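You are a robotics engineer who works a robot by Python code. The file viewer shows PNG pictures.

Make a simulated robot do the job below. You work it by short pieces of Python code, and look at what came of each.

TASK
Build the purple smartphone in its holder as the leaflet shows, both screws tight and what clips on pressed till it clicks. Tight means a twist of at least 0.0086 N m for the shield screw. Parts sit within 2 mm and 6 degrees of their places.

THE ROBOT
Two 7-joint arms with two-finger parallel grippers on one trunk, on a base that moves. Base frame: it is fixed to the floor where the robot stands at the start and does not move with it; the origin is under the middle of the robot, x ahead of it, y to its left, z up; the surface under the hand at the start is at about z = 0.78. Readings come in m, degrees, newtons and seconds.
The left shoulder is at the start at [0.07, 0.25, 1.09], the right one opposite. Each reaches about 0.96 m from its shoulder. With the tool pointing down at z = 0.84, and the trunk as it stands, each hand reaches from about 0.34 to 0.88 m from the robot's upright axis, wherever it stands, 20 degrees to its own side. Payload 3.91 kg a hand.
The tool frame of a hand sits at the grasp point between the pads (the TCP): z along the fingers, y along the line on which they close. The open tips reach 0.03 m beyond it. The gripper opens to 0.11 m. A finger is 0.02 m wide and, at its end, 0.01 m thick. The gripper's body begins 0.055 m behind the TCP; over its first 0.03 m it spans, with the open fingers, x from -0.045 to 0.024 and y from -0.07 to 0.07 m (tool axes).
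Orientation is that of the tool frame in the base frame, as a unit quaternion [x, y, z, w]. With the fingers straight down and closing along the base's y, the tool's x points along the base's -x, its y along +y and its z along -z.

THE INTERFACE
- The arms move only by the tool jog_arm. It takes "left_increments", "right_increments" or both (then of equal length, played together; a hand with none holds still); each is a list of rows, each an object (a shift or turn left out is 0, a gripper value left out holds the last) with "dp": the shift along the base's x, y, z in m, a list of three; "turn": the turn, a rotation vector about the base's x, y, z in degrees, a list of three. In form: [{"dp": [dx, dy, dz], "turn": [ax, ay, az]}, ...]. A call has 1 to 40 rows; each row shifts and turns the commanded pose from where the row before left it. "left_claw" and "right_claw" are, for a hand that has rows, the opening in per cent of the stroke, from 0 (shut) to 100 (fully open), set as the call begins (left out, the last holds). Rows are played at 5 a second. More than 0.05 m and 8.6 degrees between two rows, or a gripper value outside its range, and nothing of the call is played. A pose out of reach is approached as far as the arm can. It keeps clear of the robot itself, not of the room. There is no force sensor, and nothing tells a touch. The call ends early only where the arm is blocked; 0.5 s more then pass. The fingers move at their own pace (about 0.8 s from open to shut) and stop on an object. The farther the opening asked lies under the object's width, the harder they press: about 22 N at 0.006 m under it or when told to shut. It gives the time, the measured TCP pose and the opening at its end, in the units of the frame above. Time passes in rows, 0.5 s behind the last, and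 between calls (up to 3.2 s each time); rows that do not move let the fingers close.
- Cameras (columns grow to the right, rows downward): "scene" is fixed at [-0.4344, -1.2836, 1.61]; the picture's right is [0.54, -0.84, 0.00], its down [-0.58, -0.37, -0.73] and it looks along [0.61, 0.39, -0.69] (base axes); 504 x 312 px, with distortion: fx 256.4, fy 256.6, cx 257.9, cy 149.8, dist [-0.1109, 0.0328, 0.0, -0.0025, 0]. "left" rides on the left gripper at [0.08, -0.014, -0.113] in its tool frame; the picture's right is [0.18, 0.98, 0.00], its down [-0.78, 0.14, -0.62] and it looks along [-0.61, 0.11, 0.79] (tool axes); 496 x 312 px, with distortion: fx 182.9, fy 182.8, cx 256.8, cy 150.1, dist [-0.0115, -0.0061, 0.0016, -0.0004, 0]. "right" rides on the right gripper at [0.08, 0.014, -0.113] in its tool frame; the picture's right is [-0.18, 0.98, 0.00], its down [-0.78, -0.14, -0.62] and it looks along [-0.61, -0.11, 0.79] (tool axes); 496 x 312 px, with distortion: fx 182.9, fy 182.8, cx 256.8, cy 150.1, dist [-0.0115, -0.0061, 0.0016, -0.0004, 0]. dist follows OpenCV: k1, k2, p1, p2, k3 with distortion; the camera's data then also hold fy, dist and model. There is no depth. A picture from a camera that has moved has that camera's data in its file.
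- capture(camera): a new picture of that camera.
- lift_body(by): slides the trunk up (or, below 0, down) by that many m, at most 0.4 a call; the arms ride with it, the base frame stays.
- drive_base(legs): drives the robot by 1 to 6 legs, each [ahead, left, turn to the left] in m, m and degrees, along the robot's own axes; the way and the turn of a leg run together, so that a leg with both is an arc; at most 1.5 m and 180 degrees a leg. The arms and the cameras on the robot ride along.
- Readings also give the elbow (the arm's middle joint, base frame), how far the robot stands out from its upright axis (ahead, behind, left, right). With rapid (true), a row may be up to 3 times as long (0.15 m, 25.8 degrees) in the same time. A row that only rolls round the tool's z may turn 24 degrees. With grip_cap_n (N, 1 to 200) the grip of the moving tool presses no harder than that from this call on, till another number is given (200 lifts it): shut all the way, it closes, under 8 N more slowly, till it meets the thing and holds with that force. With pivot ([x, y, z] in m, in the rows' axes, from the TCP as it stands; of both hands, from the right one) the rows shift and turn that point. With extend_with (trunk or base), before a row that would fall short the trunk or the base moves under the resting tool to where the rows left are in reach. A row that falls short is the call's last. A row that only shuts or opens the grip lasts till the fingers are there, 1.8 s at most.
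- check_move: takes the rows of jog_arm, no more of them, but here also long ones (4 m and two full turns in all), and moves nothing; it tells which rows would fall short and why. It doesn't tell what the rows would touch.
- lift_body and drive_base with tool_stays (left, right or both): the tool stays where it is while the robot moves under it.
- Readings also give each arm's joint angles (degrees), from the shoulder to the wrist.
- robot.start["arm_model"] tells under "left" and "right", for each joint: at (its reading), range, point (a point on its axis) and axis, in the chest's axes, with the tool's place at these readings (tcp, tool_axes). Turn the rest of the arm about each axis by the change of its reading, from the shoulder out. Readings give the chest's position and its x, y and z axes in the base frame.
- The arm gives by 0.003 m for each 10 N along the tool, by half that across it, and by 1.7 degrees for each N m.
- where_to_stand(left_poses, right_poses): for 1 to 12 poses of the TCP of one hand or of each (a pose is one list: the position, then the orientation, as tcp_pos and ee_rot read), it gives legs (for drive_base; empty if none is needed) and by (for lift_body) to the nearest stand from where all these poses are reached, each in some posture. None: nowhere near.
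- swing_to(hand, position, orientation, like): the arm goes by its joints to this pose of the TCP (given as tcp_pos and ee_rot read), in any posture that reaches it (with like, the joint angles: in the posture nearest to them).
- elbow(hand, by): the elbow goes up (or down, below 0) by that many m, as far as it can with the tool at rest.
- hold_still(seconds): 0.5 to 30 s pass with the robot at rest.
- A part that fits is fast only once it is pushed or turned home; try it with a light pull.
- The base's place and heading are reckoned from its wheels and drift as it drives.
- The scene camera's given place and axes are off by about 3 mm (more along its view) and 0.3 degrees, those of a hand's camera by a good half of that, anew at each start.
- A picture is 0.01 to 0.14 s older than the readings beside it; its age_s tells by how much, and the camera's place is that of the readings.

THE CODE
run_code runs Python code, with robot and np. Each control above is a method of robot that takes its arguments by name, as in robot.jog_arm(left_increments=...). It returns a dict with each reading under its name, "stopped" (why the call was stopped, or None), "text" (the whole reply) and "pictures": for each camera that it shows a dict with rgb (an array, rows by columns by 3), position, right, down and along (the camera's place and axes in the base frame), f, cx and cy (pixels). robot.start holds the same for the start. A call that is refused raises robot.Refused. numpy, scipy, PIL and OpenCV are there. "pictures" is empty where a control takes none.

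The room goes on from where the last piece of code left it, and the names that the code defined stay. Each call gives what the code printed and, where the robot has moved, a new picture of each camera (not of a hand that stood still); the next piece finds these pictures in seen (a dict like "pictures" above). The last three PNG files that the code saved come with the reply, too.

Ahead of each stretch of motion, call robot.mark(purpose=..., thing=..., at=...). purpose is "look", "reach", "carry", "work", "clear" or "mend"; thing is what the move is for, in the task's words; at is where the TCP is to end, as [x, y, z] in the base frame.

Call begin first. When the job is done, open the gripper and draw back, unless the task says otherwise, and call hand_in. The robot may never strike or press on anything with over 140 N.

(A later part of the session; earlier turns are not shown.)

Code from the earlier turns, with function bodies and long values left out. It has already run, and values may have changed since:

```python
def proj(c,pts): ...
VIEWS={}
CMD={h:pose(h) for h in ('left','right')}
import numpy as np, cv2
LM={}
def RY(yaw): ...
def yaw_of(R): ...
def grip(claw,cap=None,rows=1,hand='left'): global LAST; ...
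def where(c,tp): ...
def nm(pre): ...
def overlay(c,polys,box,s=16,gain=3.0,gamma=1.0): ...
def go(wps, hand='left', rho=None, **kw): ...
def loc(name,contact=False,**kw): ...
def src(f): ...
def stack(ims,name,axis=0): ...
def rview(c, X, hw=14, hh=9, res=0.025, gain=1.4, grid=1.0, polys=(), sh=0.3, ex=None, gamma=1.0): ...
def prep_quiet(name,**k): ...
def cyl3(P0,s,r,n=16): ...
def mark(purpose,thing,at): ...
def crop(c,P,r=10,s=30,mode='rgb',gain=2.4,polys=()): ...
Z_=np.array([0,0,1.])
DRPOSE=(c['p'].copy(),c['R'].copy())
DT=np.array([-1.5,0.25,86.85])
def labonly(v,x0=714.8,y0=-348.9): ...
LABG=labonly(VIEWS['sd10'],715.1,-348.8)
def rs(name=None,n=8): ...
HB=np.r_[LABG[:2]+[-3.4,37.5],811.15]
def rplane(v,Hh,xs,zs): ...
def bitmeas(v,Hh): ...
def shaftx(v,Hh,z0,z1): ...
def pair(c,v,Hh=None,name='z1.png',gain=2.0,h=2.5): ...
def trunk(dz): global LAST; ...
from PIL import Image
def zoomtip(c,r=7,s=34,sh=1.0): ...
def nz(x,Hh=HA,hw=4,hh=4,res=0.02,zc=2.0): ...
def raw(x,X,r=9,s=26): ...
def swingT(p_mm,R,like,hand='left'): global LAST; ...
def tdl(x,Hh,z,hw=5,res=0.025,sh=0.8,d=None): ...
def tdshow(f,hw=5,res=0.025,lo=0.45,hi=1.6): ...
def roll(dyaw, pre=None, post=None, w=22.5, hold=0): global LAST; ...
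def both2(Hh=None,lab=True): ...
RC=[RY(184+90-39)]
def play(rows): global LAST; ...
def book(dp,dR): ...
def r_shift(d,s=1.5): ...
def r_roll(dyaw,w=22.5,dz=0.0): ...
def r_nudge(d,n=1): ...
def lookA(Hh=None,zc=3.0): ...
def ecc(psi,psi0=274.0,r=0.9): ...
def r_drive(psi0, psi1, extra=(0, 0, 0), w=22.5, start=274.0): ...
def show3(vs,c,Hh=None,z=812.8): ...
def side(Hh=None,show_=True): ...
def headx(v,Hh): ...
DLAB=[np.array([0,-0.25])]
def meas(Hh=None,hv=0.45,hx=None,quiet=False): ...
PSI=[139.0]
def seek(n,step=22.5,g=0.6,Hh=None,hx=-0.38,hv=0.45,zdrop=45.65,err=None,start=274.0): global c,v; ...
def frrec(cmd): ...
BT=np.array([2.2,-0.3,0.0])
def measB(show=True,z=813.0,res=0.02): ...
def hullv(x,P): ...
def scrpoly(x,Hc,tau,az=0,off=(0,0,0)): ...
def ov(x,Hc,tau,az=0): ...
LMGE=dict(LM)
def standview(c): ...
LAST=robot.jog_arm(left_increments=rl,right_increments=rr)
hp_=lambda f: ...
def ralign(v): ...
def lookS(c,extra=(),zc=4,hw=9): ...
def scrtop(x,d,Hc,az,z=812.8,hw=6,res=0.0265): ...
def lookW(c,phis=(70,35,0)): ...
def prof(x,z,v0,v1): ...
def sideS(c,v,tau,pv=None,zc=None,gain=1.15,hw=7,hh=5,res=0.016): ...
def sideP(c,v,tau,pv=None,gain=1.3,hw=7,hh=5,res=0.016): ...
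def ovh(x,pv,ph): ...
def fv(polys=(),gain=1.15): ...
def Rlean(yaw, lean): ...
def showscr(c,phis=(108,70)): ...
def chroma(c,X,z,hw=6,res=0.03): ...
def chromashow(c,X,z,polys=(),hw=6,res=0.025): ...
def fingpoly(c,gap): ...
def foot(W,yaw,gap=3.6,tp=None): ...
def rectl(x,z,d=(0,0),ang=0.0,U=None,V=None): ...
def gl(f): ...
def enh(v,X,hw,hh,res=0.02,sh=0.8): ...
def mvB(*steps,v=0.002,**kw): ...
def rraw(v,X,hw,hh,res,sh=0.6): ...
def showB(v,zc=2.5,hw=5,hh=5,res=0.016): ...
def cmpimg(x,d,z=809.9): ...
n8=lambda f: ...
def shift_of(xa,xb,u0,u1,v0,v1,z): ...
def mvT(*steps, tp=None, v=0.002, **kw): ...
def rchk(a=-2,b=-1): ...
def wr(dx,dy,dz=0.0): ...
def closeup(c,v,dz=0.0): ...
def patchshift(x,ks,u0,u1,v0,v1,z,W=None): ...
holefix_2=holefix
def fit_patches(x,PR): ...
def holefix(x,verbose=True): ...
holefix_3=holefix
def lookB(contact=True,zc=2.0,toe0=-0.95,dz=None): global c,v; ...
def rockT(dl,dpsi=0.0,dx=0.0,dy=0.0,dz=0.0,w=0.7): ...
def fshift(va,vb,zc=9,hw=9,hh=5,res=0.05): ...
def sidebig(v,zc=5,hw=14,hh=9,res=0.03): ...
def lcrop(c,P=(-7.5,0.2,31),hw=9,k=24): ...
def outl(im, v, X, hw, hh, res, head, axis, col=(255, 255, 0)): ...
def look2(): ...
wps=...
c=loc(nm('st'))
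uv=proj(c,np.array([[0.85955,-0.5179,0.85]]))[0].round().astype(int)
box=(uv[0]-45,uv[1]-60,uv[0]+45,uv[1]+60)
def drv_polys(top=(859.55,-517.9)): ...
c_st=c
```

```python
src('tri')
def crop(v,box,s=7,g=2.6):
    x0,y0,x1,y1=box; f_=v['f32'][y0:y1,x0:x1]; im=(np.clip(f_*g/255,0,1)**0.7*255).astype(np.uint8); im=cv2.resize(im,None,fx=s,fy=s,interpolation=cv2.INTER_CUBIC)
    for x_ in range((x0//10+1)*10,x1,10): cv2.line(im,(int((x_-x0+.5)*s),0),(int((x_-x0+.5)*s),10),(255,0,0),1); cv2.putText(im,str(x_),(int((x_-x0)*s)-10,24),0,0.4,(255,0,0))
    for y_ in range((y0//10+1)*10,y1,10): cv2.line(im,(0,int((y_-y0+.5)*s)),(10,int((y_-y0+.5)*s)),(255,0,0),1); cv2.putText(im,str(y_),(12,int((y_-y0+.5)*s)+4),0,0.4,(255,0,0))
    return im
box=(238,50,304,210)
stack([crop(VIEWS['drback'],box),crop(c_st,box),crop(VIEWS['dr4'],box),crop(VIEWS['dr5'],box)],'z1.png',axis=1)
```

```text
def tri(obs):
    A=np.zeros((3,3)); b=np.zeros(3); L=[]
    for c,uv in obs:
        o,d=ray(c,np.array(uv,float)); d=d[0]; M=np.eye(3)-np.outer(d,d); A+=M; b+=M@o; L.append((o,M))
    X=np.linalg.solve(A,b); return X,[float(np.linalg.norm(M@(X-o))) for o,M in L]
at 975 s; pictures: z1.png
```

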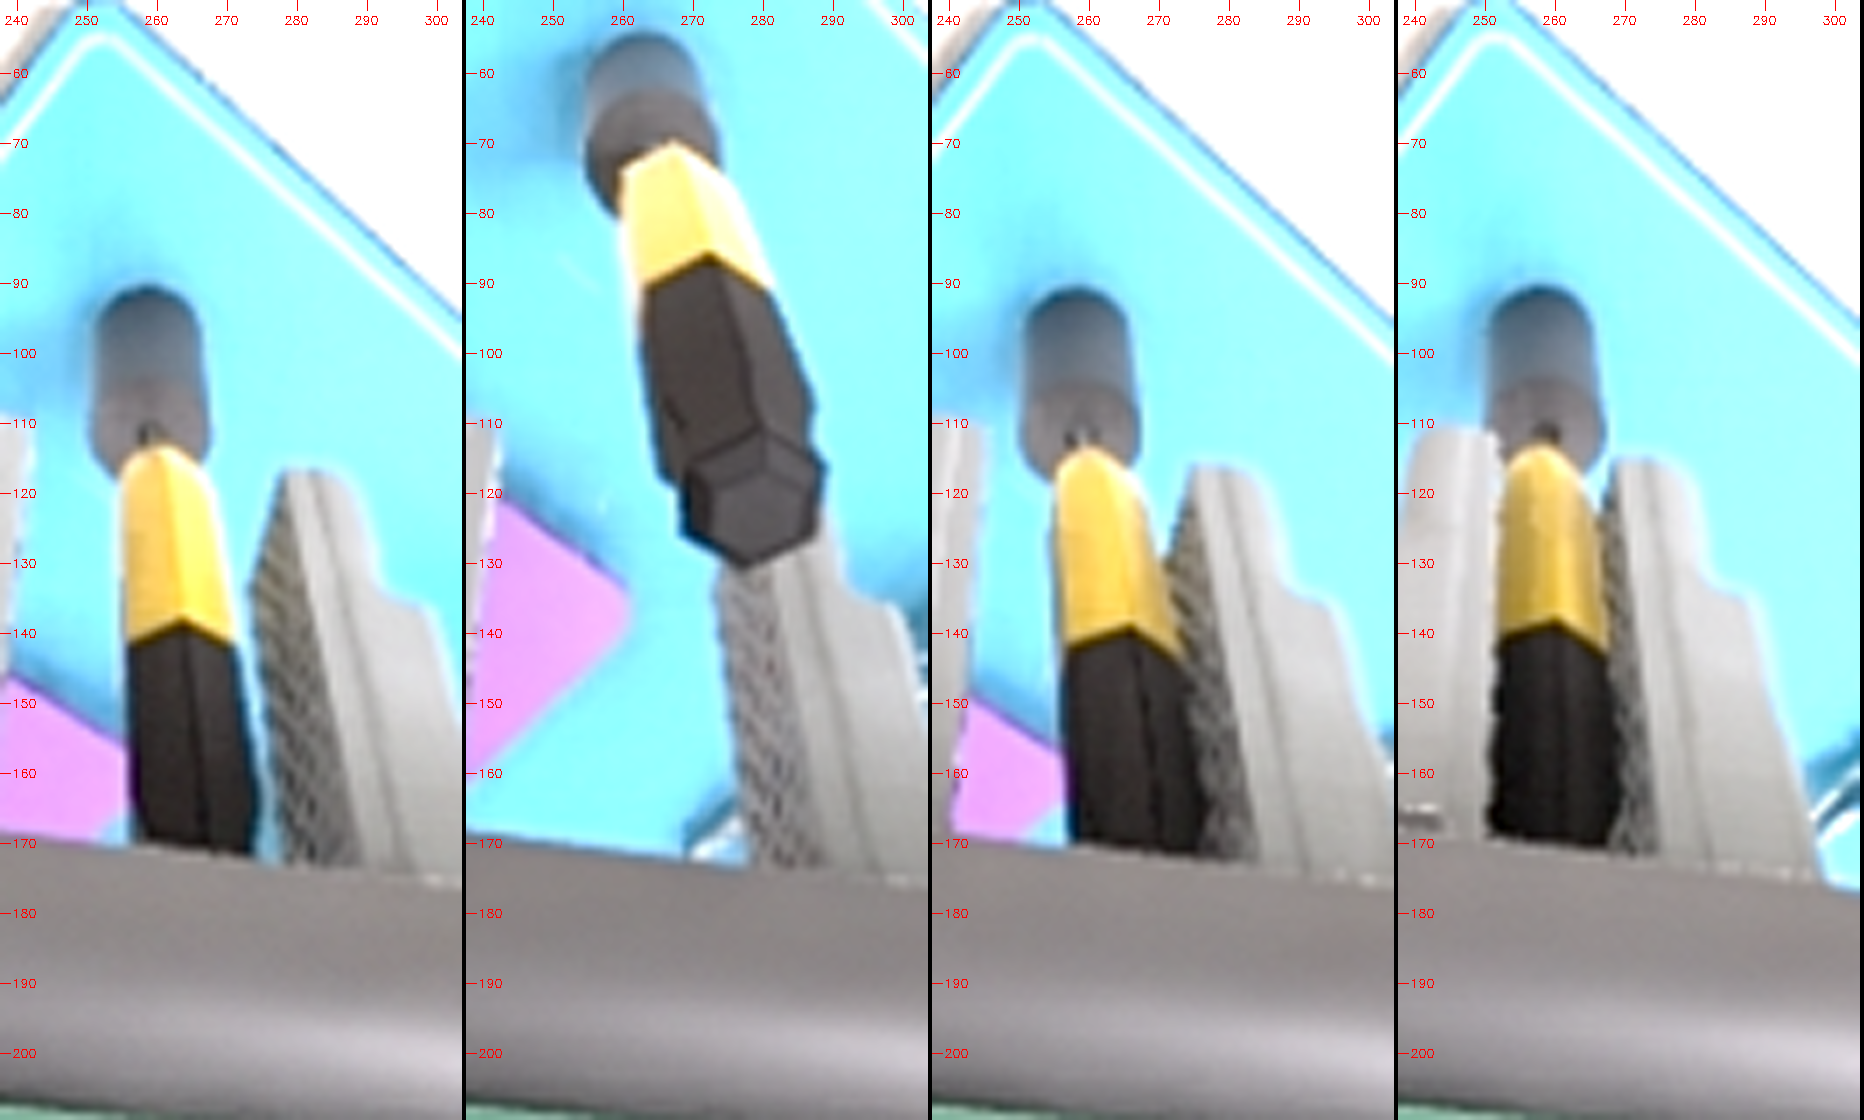

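```python
LM_ALL=LM if 'LM_ALL' not in globals() else LM_ALL
print(type(LM),len(LM),len(LMGE))
go([(np.array([0.853,-0.5035,0.8765]),RY(118.3),0.05),(np.array([0.8606,-0.5177,0.8754]),RY(118.3),0.02)],rho=0.5)
c=loc(nm('st'))
box=(238,80,304,180)
stack([crop(VIEWS['dr4'],box),crop(c,box)],'z1.png',axis=1)
```

```text
<class 'dict'> 190 56
t=975.7 p [ 0.8592 -0.517   0.8759] err mm [-1.4  0.7  0.5] deg [-0.06  0.15 -0.12] gap 0.0299 q [91.6, 2.0, -96.7, 59.2, -85.2, 84.8, -3.8]
pose [ 859.98 -518.56  876.85] sd [0.25 0.25 0.59] n 5 rms px 0.24 d_read [ 0.51 -0.6   0.72 -0.    0.03  0.05] bad []
  act-cmd [-0.62 -0.86  1.45] deg [-0.17  0.19 -0.  ] yaw 118.30 tool z [-0.0034 -0.003  -1.    ] TIP [ 859.88 -518.65  846.85]
  off-mean [-0.86 -1.61  1.9 ]
at 976 s; pictures: scene, left, z1.png
```

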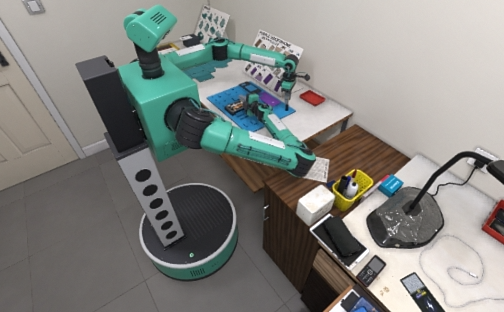

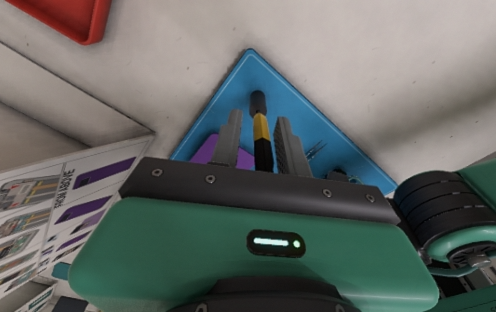

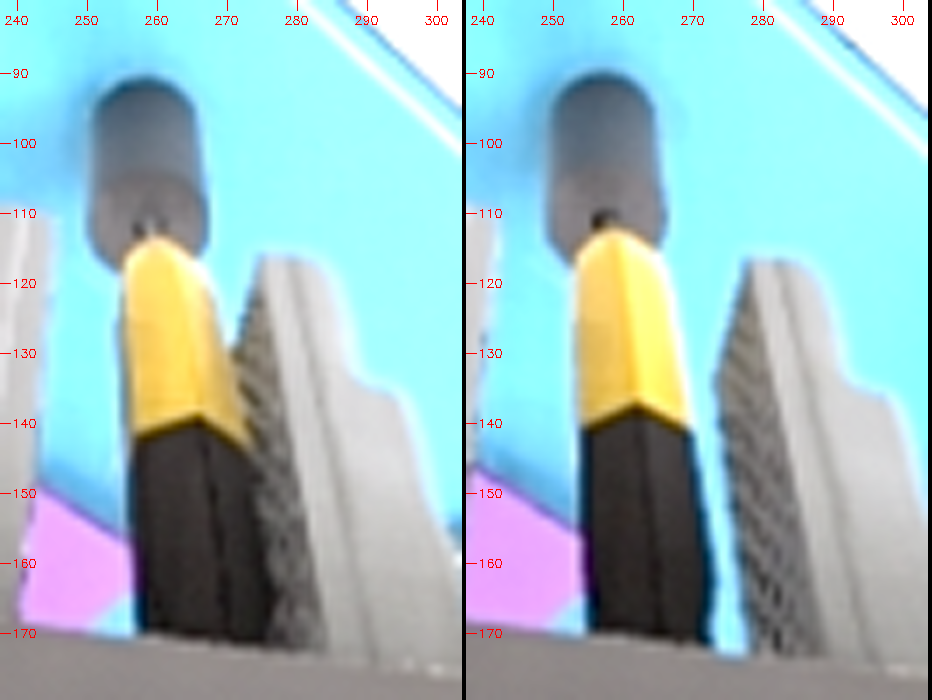

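```python
go([(np.array([0.8606,-0.5178,0.8755]),None,0.005)],quiet=True)
c=loc(nm('st'))
e=(c['p']*1e3-np.array([860.7,-517.9,875.4])); print('err tool',(c['R'].T@e).round(2))
if abs((c['R'].T@e)[1])<0.9 and abs((c['R'].T@e)[0])<1.0:
    grip(0,200,rows=3); c=loc(nm('st'),contact=True)
stack([crop(VIEWS['dr5'],box),crop(c,box)],'z1.png',axis=1)
```

```text
pose [ 860.89 -517.94  875.81] sd [0.25 0.28 0.66] n 5 rms px 0.35 d_read [-0.32 -1.54  0.76 -0.01  0.03  0.11] bad [('Ddeco4', [0.9, -0.3])]
  act-cmd [ 0.29 -0.14  0.31] deg [-0.08 -0.1   0.01] yaw 118.30 tool z [-0.0017 -0.0044 -1.    ] TIP [ 860.84 -518.08  845.81]
  off-mean [-0.51 -1.49  2.21]
err tool [ 0.13 -0.15 -0.41]
t=977.1 gap 0.0131 None
pose [ 860.99 -518.08  875.18] sd [0.23 0.27 0.52] n 5 rms px 0.23 d_read [ 0.45 -1.33  0.67 -0.01  0.03  0.06] bad []
  act-cmd [ 0.1  -0.13 -0.63] deg [ 0.03  0.21 -0.03] yaw 118.27 tool z [-0.0053 -0.004  -1.    ] TIP [ 860.83 -518.2   845.18]
  off-mean [-0.41 -1.62  1.57]
at 977 s; pictures: scene, left, z1.png
```

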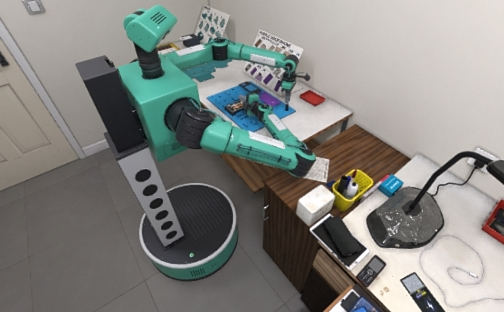

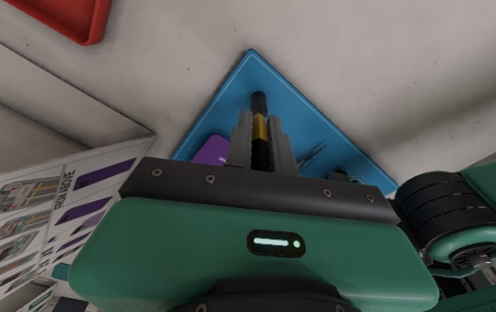

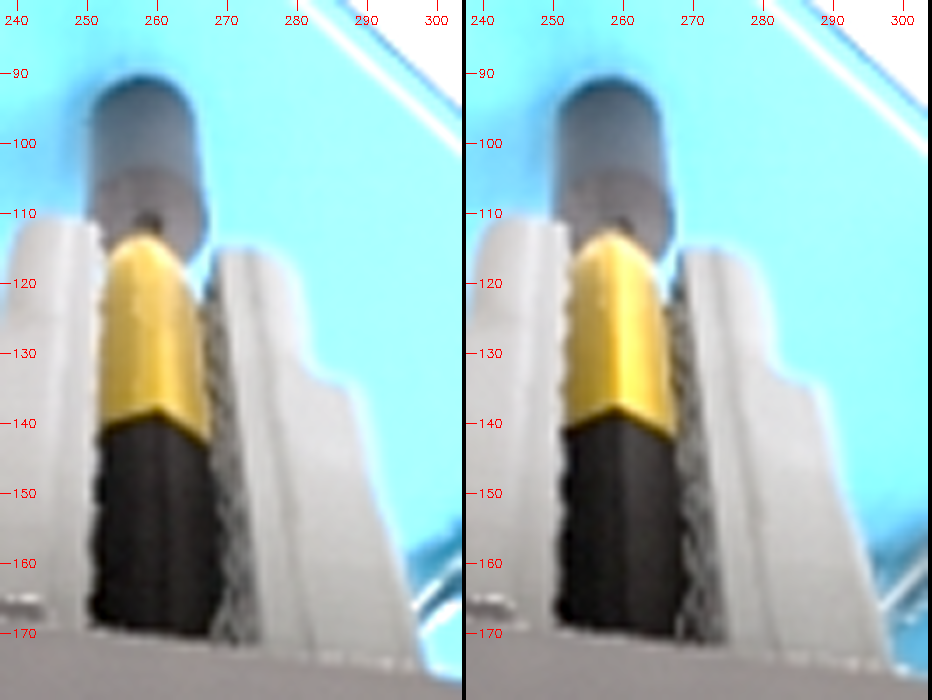

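```python
c_dg=c; DRPOSE3=(c['p'].copy(),c['R'].copy())
mark('carry','screwdriver',np.array([0.7118,-0.3115,0.908]))
p0,R0=CMD['left']
wps=[(p0+np.array([0,0,0.012]),None,0.03),(p0+np.array([0,0,0.048]),None,0.06),(np.array([0.820,-0.425,0.928]),RY(140)),(np.array([0.770,-0.340,0.928]),RY(205)),(np.array([0.716,-0.312,0.920]),RY(270))]
print(go(wps,check=True)['text'])
go(wps)
LM=LMGE
c=loc(nm('sd'))
```

```text
23 every row is in reach
every row is in reach
t=982.2 p [ 0.7158 -0.3102  0.9204] err mm [-0.2  1.8  0.4] deg [0.24 0.53 0.13] gap 0.0131 q [103.8, 38.5, -102.5, 108.3, -80.7, 83.3, 159.3]
pose [ 716.2  -310.38  918.56] sd [0.23 0.22 0.21] n 35 rms px 0.25 d_read [ 0.43 -0.66 -1.75 -0.09 -0.12 -0.05] bad []
  act-cmd [ 0.2   1.62 -1.44] deg [0.17 0.39 0.12] yaw -89.88 tool z [-0.0067  0.003  -1.    ] TIP [ 716.   -310.29  888.56]
  off-mean [-0.21 -0.    0.13]
at 982 s; pictures: scene, left
```

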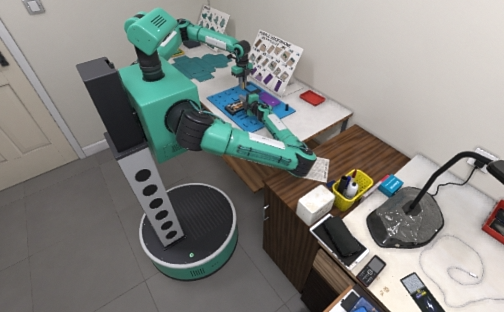

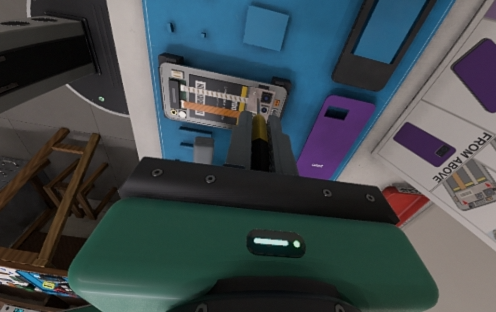

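```python
print(DLAB,PSI,BT)
d=(labonly(c,*LABG[:2])-LABG); print('label',d.round(2))
print(holefix_3(c),holefix_2(c))
v=rs(n=12); print(ralign(v))
a=rview(v,HB+[0,0,12],hw=12,hh=16,res=0.035,gain=1.6,sh=0.8,polys=[(cyl3(HB,Z_,1.25),(255,255,0)),(cyl3(where(c,DT)-np.r_[d[:2],0],Z_,1.0),(255,0,0))])
f_,_=tdl(c,HB,813.9,hw=16,res=0.035,d=d[:2]); im=(np.clip((f_/np.median(f_)-0.3)/1.4,0,1)*255).astype(np.uint8).copy(); n_=im.shape[0]//2; cv2.circle(im,(n_,n_),int(2.15/0.035),(255,0,0),1)
stack([a,im],'z1.png',axis=1)
c_b0=c
```

```text
[array([ 0.  , -0.25])] [184.0] [ 2.2 -0.3  0. ]
label [ -1.68  -3.6  -15.9 ]
   lab [-0.43 -0.62] li [-0.48  0.46] v85 [0.1  0.76] nbu [0.31 1.47] barS [ 0.95 -0.55] barN [-0.7  -0.08] barM [ 0.1  -0.07] yelS [0.43 1.4 ] mah [0.87 0.29]
   hole shift [ 0.4  -1.82] ang -1.78 scale -0.0081
   lab [-1.64  0.2 ] res 0.50
   spk [-0.03 -0.51] res 0.29
   jack [ 0.09 -0.84] res 0.46
   sock [-0.14 -1.04] res 0.20
   flexO [ 0.34 -0.23] res 0.23
   rimN [ 0.5  -0.12] res 0.10
   hole shift [-1.86 -0.58] ang 0.29 scale -0.0164
[ 0.39936919 -1.81724095] [-1.86317876 -0.57799154]
(array([-0.42184433, -0.13558966]), np.float32(0.9825794))
at 982 s; pictures: z1.png
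```

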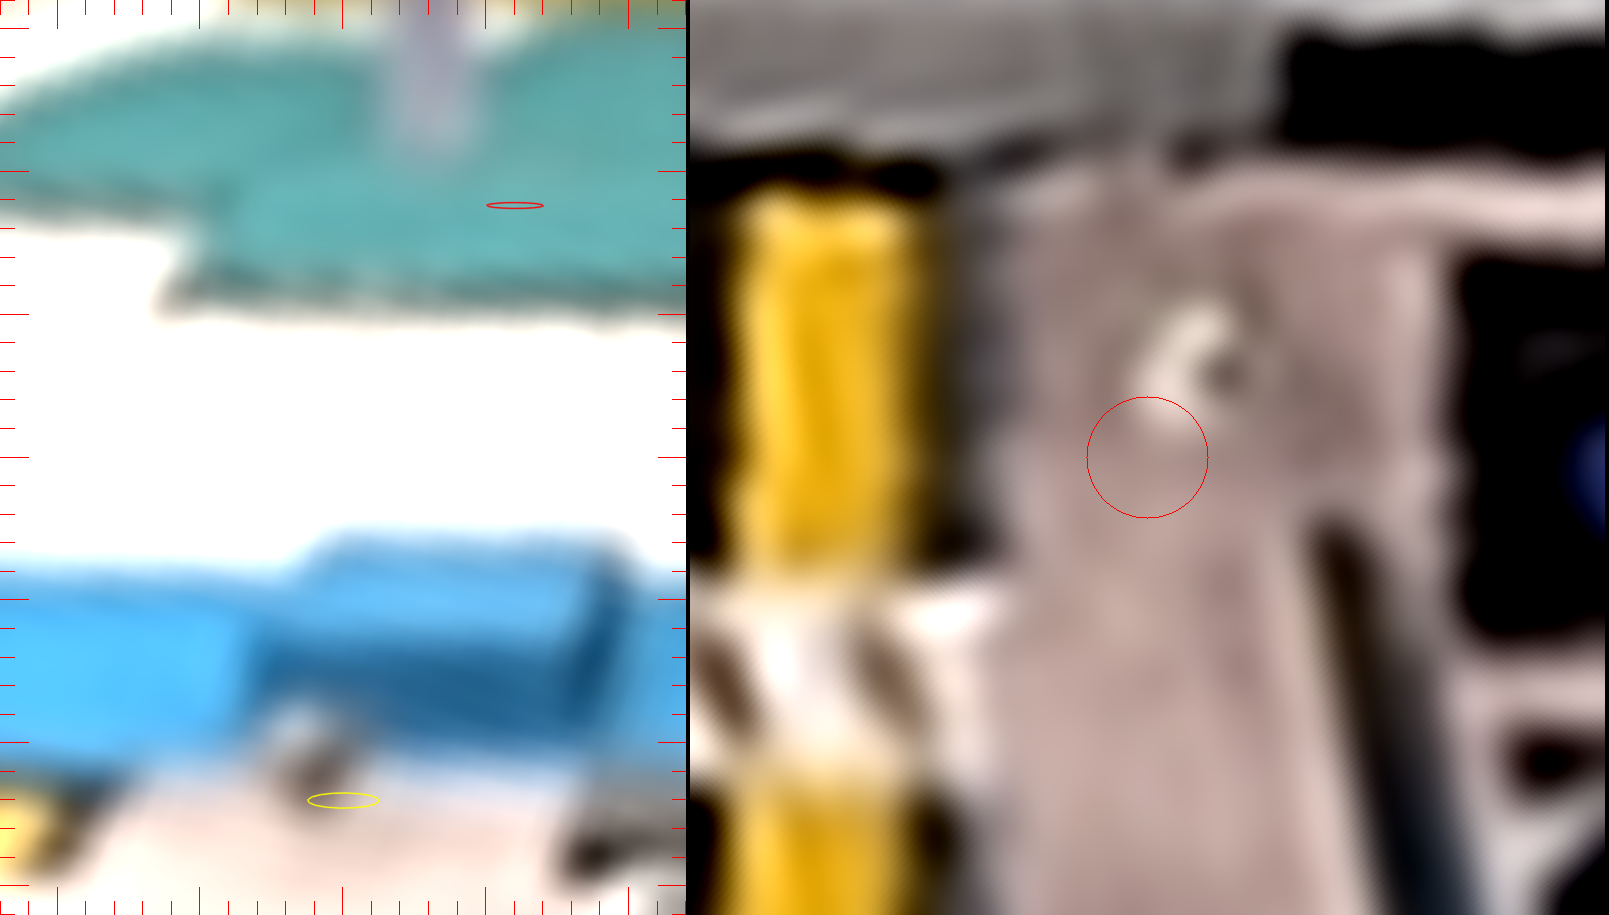

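```python
mark('work','shield screw',np.array([0.7114,-0.3116,0.900]))
q_=list(LAST['left_joint angles']); q_[6]+=4
swingT([711.4,-311.8,907.0],RY(274),q_); RC[0]=RY(274); PSI[0]=274.0
BT=np.array([1.5,-0.3,0.0])
def measB2(show=True,quiet=False,z=None):
    c=prep_quiet(nm('sd'),contact=True,search=0.004)
    v=rs(n=12); t_,q_=ralign(v); v['reg']=t_; x1,zc=bitmeas(v,HB); x1=shaftx(v,HB,zc-11,zc-3); zt=zc-44.25; v['zc']=zc; v['xs']=x1
    tip=where(c,DT+BT)-HB; c['e']=tip
    if not quiet: print('yaw %.0f left tip-HB %s n %d | side: shaft top x %.2f cone %.2f bit end %.2f | reg %s | tilt %s'%(yaw_of(c['R'])%360,tip.round(2),len(c['obs']),x1,zc,zt,t_.round(2),np.degrees(c['R'][:2,2]).round(2)))
    TB.append((c,v))
    if show: showT(c,v,z)
    return c,v
def sideT(v,hw=5,hh=6,res=0.02,zc=4.0):
    f_=rraw(v,HB+[-1,0,zc],hw,hh,res,sh=1.0); a=(np.clip((f_-15)/190,0,1)**0.85*255).astype(np.uint8).copy(); n=a.shape[0]
    for k in range(-5,4): x_=int((k+1+hw)/res); cv2.line(a,(x_,0),(x_,12 if k else 30),(255,0,0),1); cv2.line(a,(x_,n),(x_,n-(12 if k else 30)),(255,0,0),1)
    for k in range(-2,11): y_=int((hh+zc-k)/res); cv2.line(a,(0,y_),(12 if k%5 else 30,y_),(255,0,0),1)
    return a
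def topT(c,z=813.9,hw=6,res=0.02):
    f_,_=tdl(c,HB,z,hw=hw,res=res,d=np.zeros(2)); im=(np.clip((f_/np.median(f_)-0.3)/1.4,0,1)*255).astype(np.uint8).copy(); n_=im.shape[0]//2
    for k in range(-5,6): p=int(n_+k/res); cv2.line(im,(p,0),(p,12 if k else 30),(255,0,0),1); cv2.line(im,(0,p),(12 if k else 30,p),(255,0,0),1)
    cv2.drawMarker(im,(n_,n_),(255,0,0),cv2.MARKER_CROSS,10,1); return im
def showT(c,v,z=None):
    Image.fromarray(np.hstack([sideT(TB[-2][1] if len(TB)>1 else v),sideT(v),topT(c,813.9 if z is None else z)])).save('z1.png')
TB=[]
c,v=measB2()
```

```text
t 982.9 None rep [ 711.58 -310.51  906.5 ] tilt [-0.29 -0.22] q [100.9, 38.8, -101.4, 109.4, -83.3, 82.9, 164.2] chest [0.018, -0.498, 1.0851]
yaw 274 left tip-HB [-0.81 -1.16  7.26] n 31 | side: shaft top x -1.50 cone 53.86 bit end 9.61 | reg [-0.34  0.2 ] | tilt [-0.2 -0.2]
at 983 s; pictures: scene, left, z1.png
```

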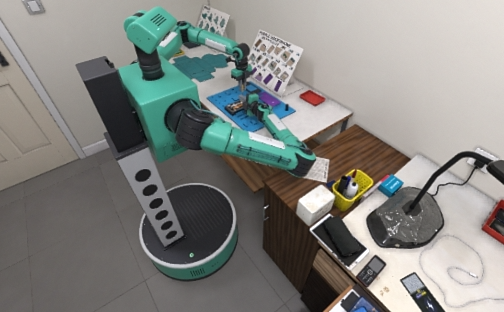

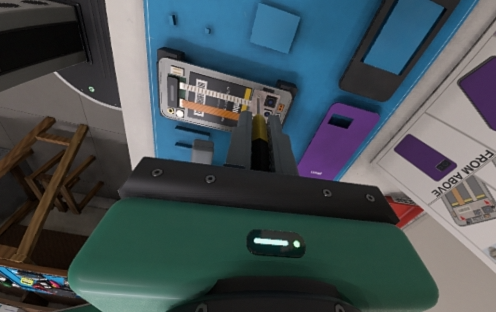

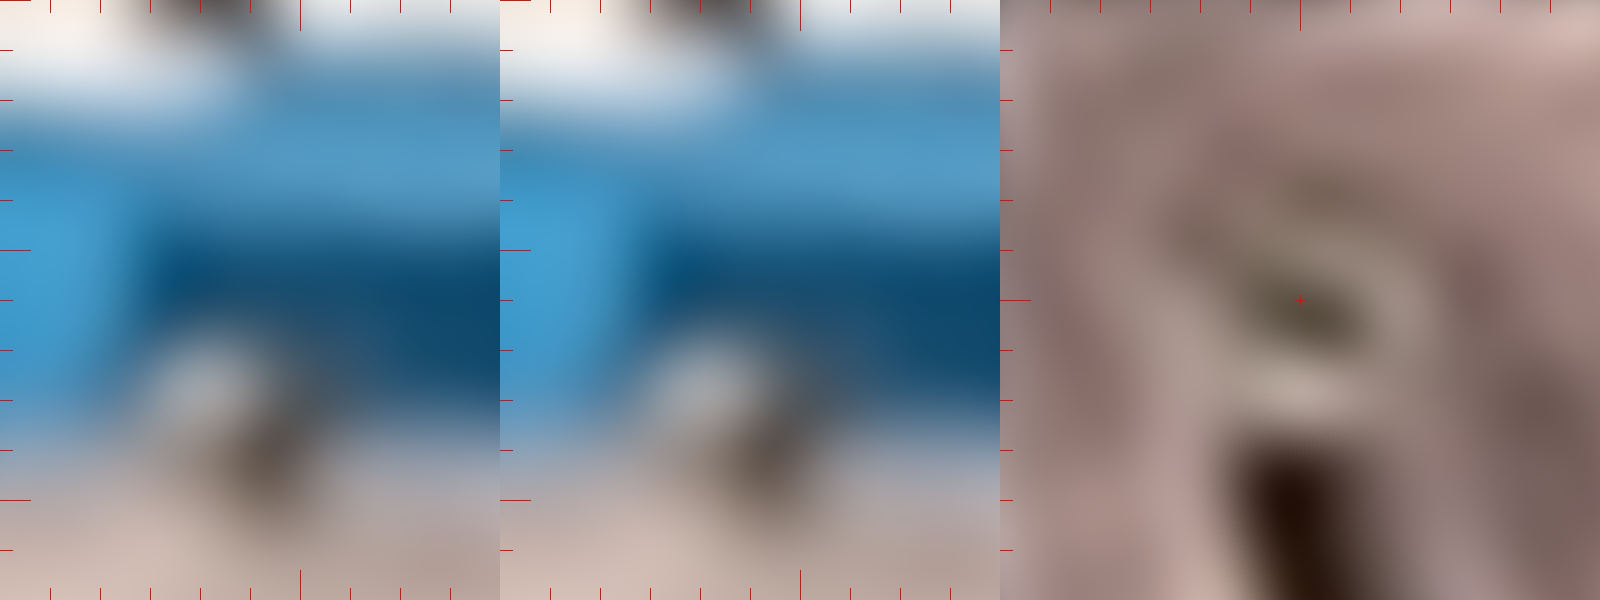

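```python
play(r_nudge([0.75,0.55])+r_shift([0,0,-5.4],s=1.5))
c,v=measB2()
```

```text
t 984.1 yaw -86.2 tilt [0.32 0.06] cmd tilt [0.16 0.11] q [100.7, 38.9, -101.7, 109.6, -84.3, 82.4, 164.4]
yaw 274 left tip-HB [ 1.32 -0.43  3.24] n 32 | side: shaft top x 0.18 cone 49.77 bit end 5.52 | reg [-0.4  -0.04] | tilt [ 0.45 -0.06]
at 984 s; pictures: scene, left, z1.png
```

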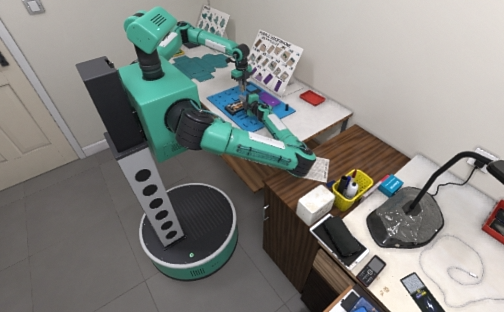

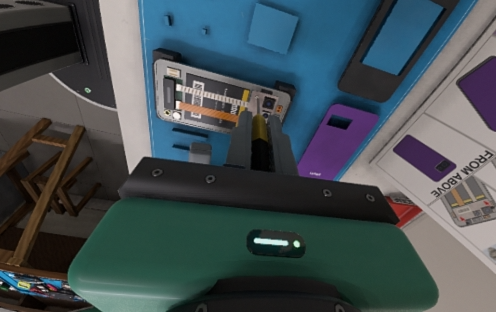

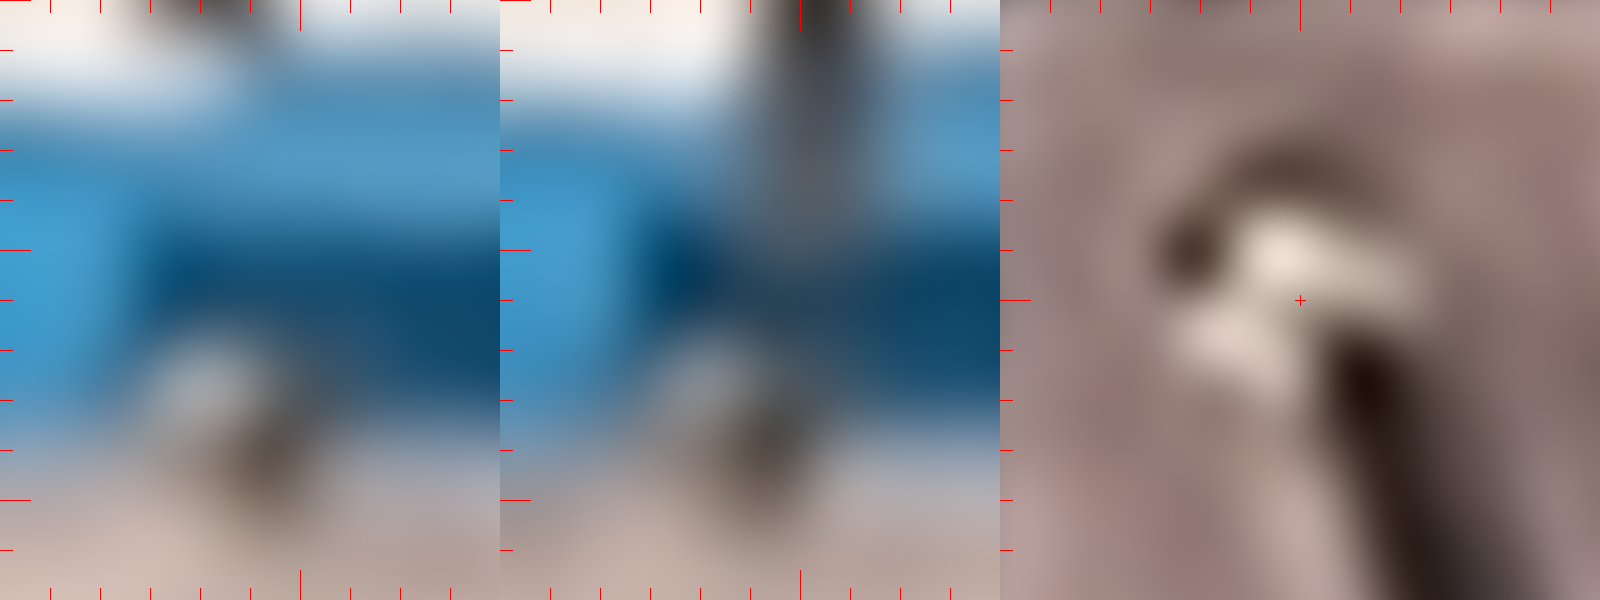

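```python
play(r_shift([-1.0,0.2,-0.6],s=0.7))
c,v=measB2()
```

```text
t 984.5 yaw -86.2 tilt [0.32 0.06] cmd tilt [0.16 0.11] q [100.6, 38.9, -101.7, 109.7, -84.4, 82.4, 164.5]
yaw 274 left tip-HB [ 0.68 -0.45  2.22] n 32 | side: shaft top x -0.42 cone 48.65 bit end 4.40 | reg [-0.37 -0.04] | tilt [ 0.46 -0.03]
at 985 s; pictures: scene, z1.png
```

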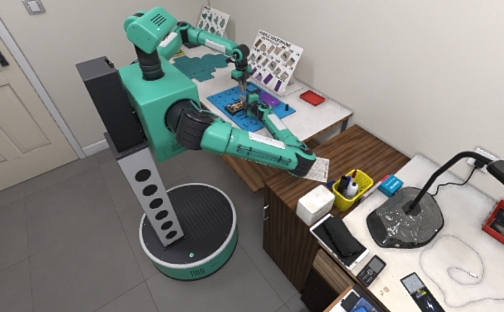

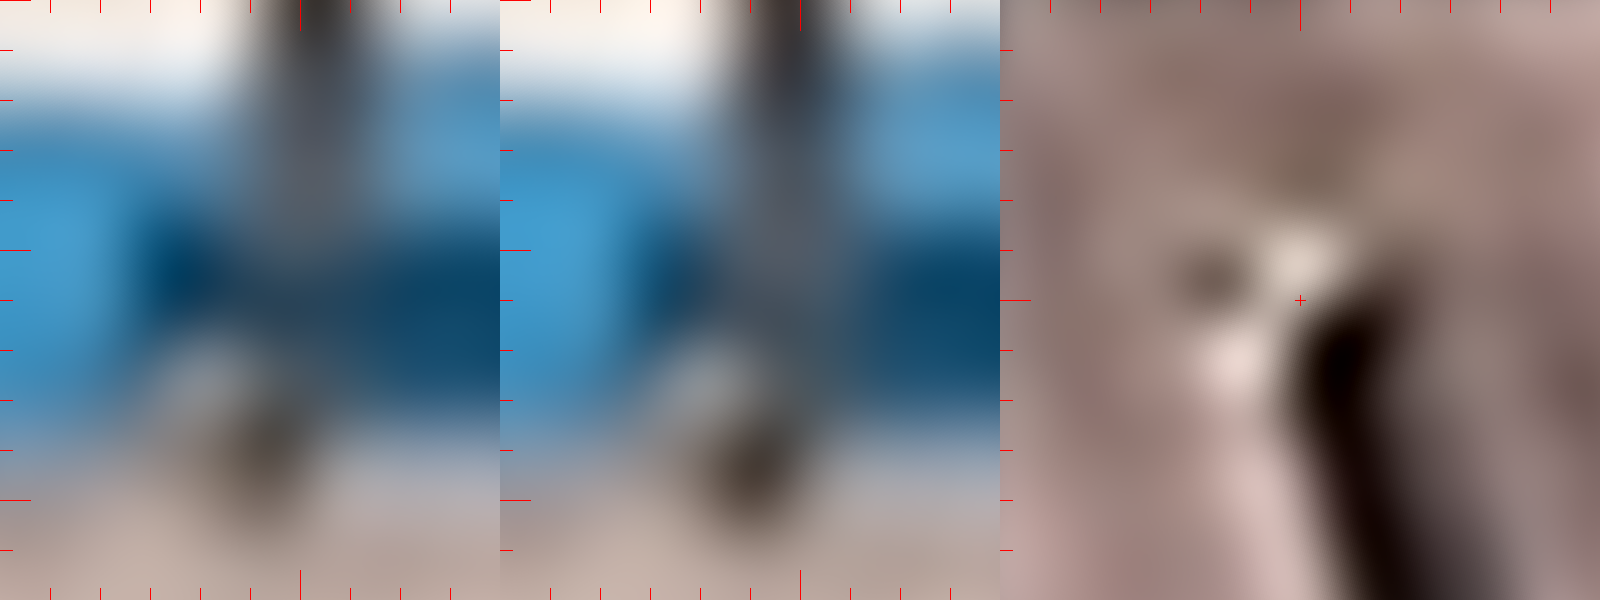

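```python
play(r_shift([-0.7,0.1,-0.4],s=0.9)+r_shift([0,0,-1.3],s=0.7))
c,v=measB2()
```

```text
t 985.6 yaw -86.2 tilt [0.32 0.06] cmd tilt [0.16 0.11] q [100.5, 39.0, -101.8, 109.9, -84.5, 82.3, 164.7]
yaw 274 left tip-HB [-0.53 -0.61  1.17] n 32 | side: shaft top x -1.70 cone 47.72 bit end 3.47 | reg [-0.34 -0.03] | tilt [ 0.42 -0.01]
at 986 s; pictures: scene, z1.png
```

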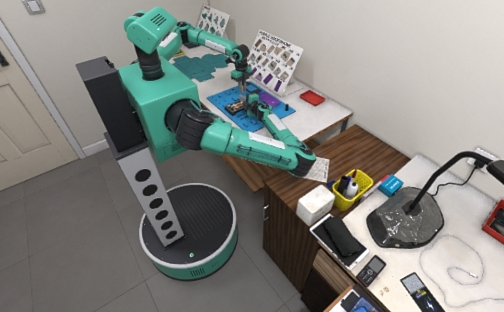

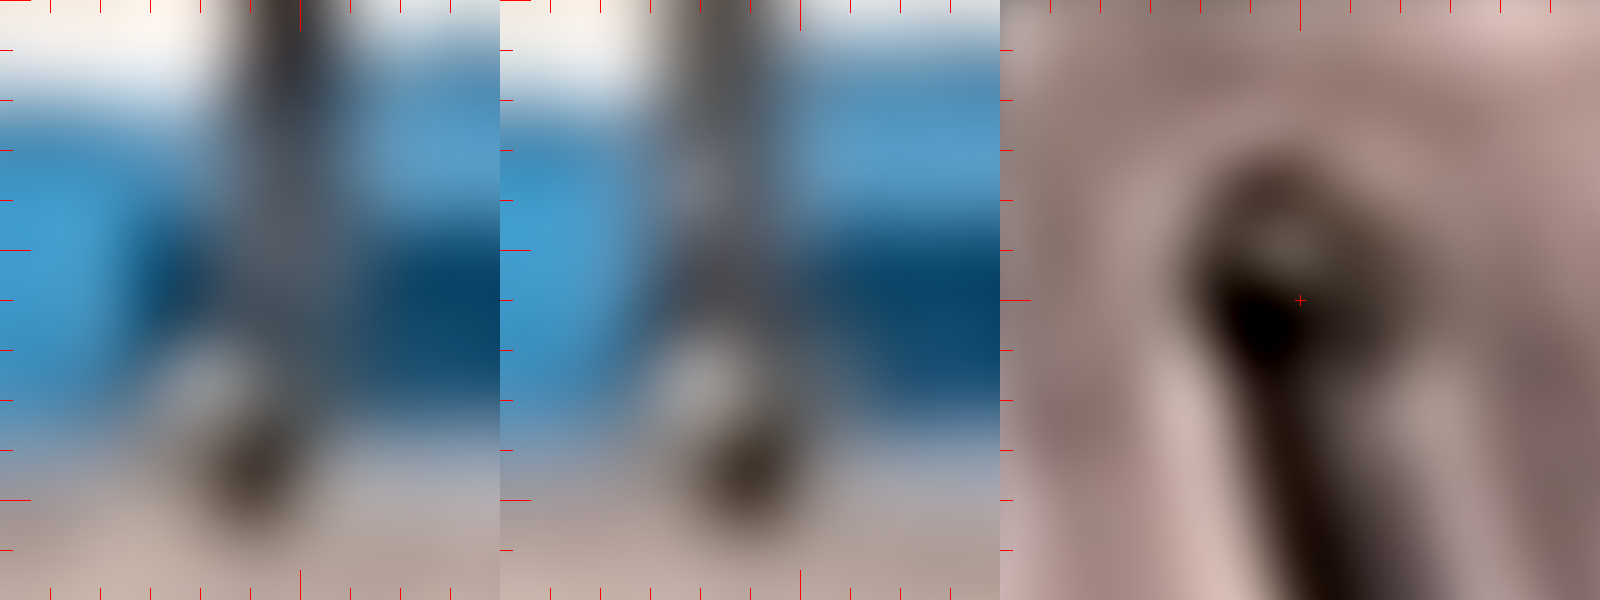

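```python
play(r_shift([0.2,0.5,-2.4],s=0.9))
c,v=measB2(show=False)
def ecc(psi,psi0=274.0,r=0.55):
    a=np.radians(psi+35*(1-np.exp(-(psi0-psi)/60.0))); return r*np.array([np.cos(a),np.sin(a),0])
play(r_drive(274,184)); PSI[0]=184.0
c,v=measB2()
```

```text
t 986.3 yaw -86.2 tilt [0.32 0.06] cmd tilt [0.16 0.11] q [100.4, 39.1, -101.8, 110.0, -84.7, 82.1, 164.7]
yaw 274 left tip-HB [-0.66 -0.47  0.82] n 31 | side: shaft top x -1.98 cone 47.34 bit end 3.09 | reg [-0.17 -0.17] | tilt [ 0.58 -0.03]
t 988.0 yaw -175.7 tilt [ 0.25 -0.07] cmd tilt [0.16 0.11] q [98.7, 39.2, -99.1, 109.7, -85.4, 84.2, 75.0]
yaw 184 left tip-HB [0.11 0.6  2.66] n 27 | side: shaft top x -0.52 cone 47.26 bit end 3.01 | reg [-0.21 -0.21] | tilt [0.3  0.01]
at 988 s; pictures: scene, left, z1.png
```

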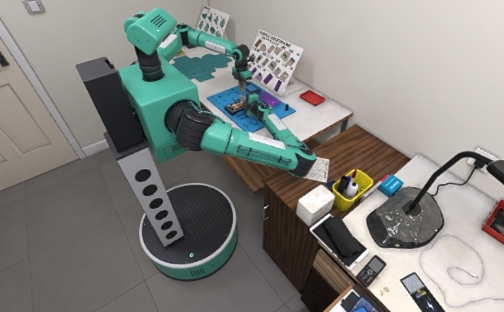

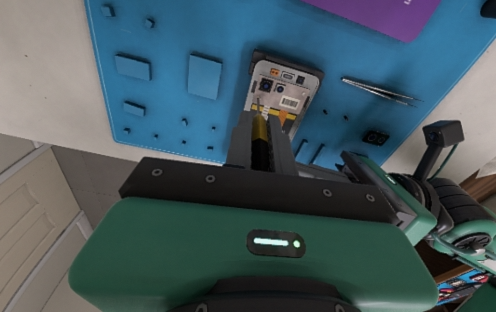

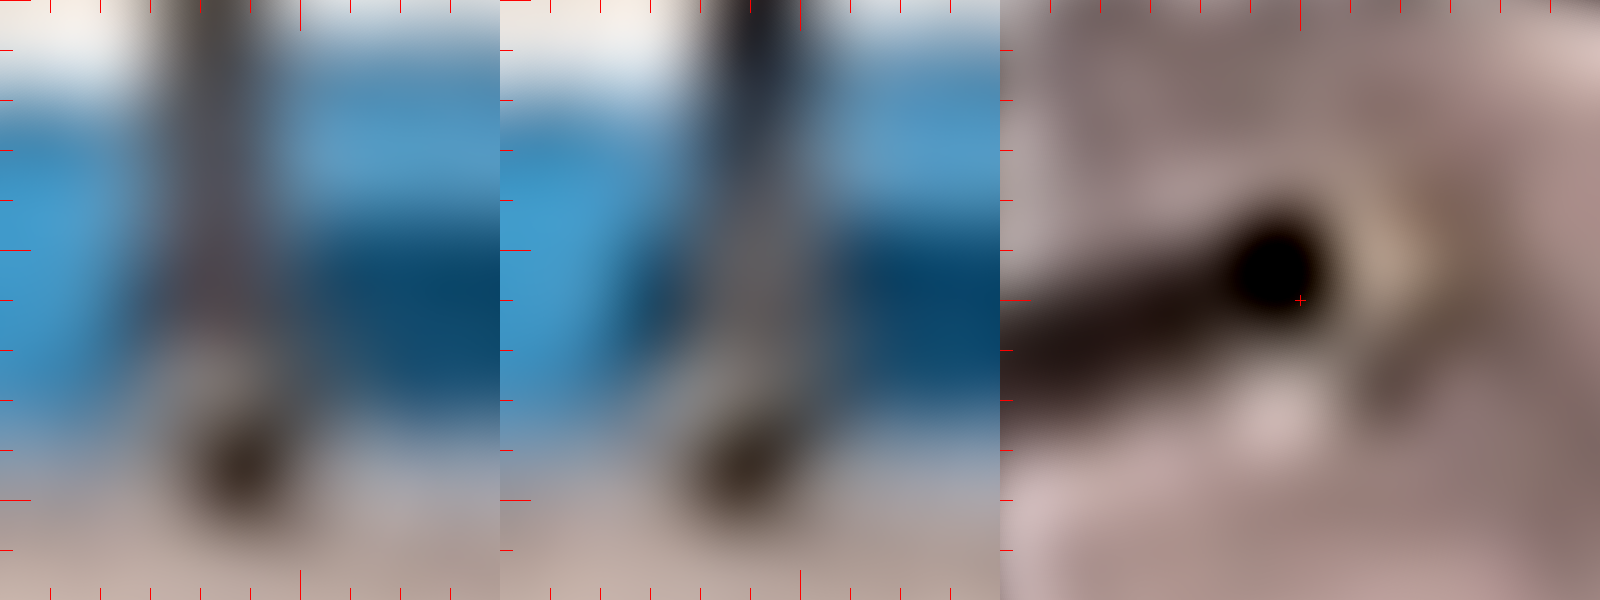

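```python
play(r_drive(184,94,extra=(-0.2,-0.5,0))); PSI[0]=94.0
c,v=measB2()
```

```text
t 989.6 yaw 94.2 tilt [0.13 0.19] cmd tilt [0.16 0.11] q [97.2, 39.1, -97.5, 109.5, -86.1, 85.5, -14.8]
yaw 94 left tip-HB [ 0.2  -0.37  0.71] n 32 | side: shaft top x -0.92 cone 47.11 bit end 2.86 | reg [-0.27 -0.24] | tilt [0.25 0.2 ]
at 990 s; pictures: scene, left, z1.png
```

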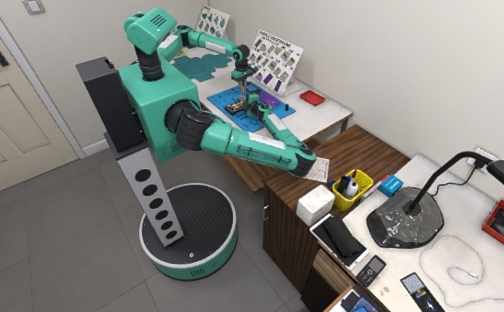

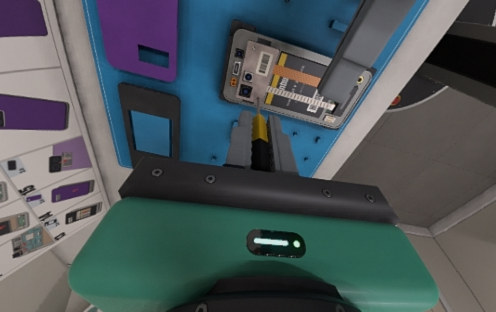

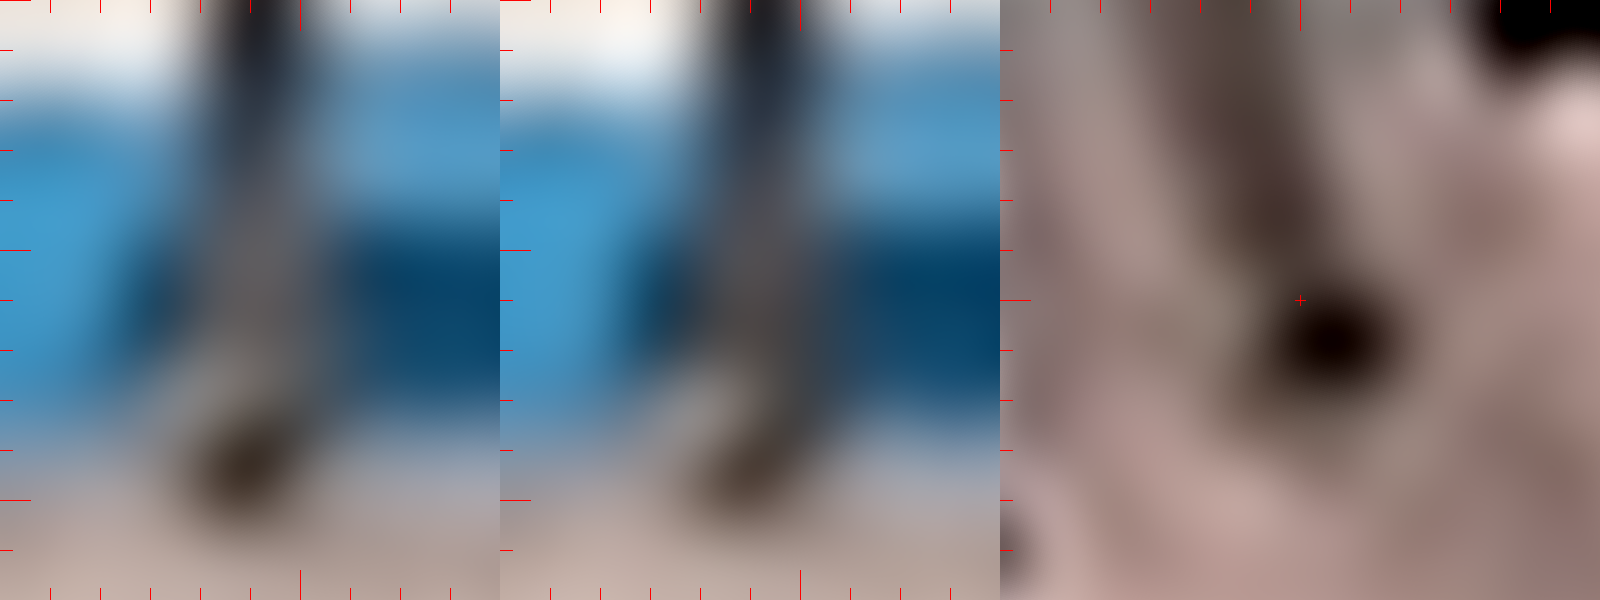

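```python
play(r_drive(94,4,extra=(-0.2,0,0))); PSI[0]=4.0
c,v=measB2(show=False)
play(r_drive(4,-51)); PSI[0]=-51.0
c,v=measB2()
Image.fromarray(np.hstack([sideT(TB[-2][1]),topT(TB[-2][0],813.7),topT(c,813.7)])).save('z2.png')
```

```text
t 991.3 yaw 4.1 tilt [ 0.36 -0.04] cmd tilt [0.16 0.11] q [95.2, 39.5, -95.3, 109.9, -87.4, 86.6, -104.6]
yaw 4 left tip-HB [-0.57 -0.44  0.34] n 18 | side: shaft top x -2.50 cone 47.10 bit end 2.85 | reg [-0.26 -0.35] | tilt [0.34 0.02]
t 993.0 yaw -50.6 tilt [0.17 0.19] cmd tilt [0.16 0.11] q [95.3, 39.4, -95.1, 109.9, -87.2, 87.1, -159.5]
yaw 309 left tip-HB [-0.84 -0.15  0.63] n 27 | side: shaft top x -2.38 cone 46.98 bit end 2.73 | reg [-0.4   0.02] | tilt [0.3  0.21]
at 993 s; pictures: scene, left, z1.png, z2.png
```

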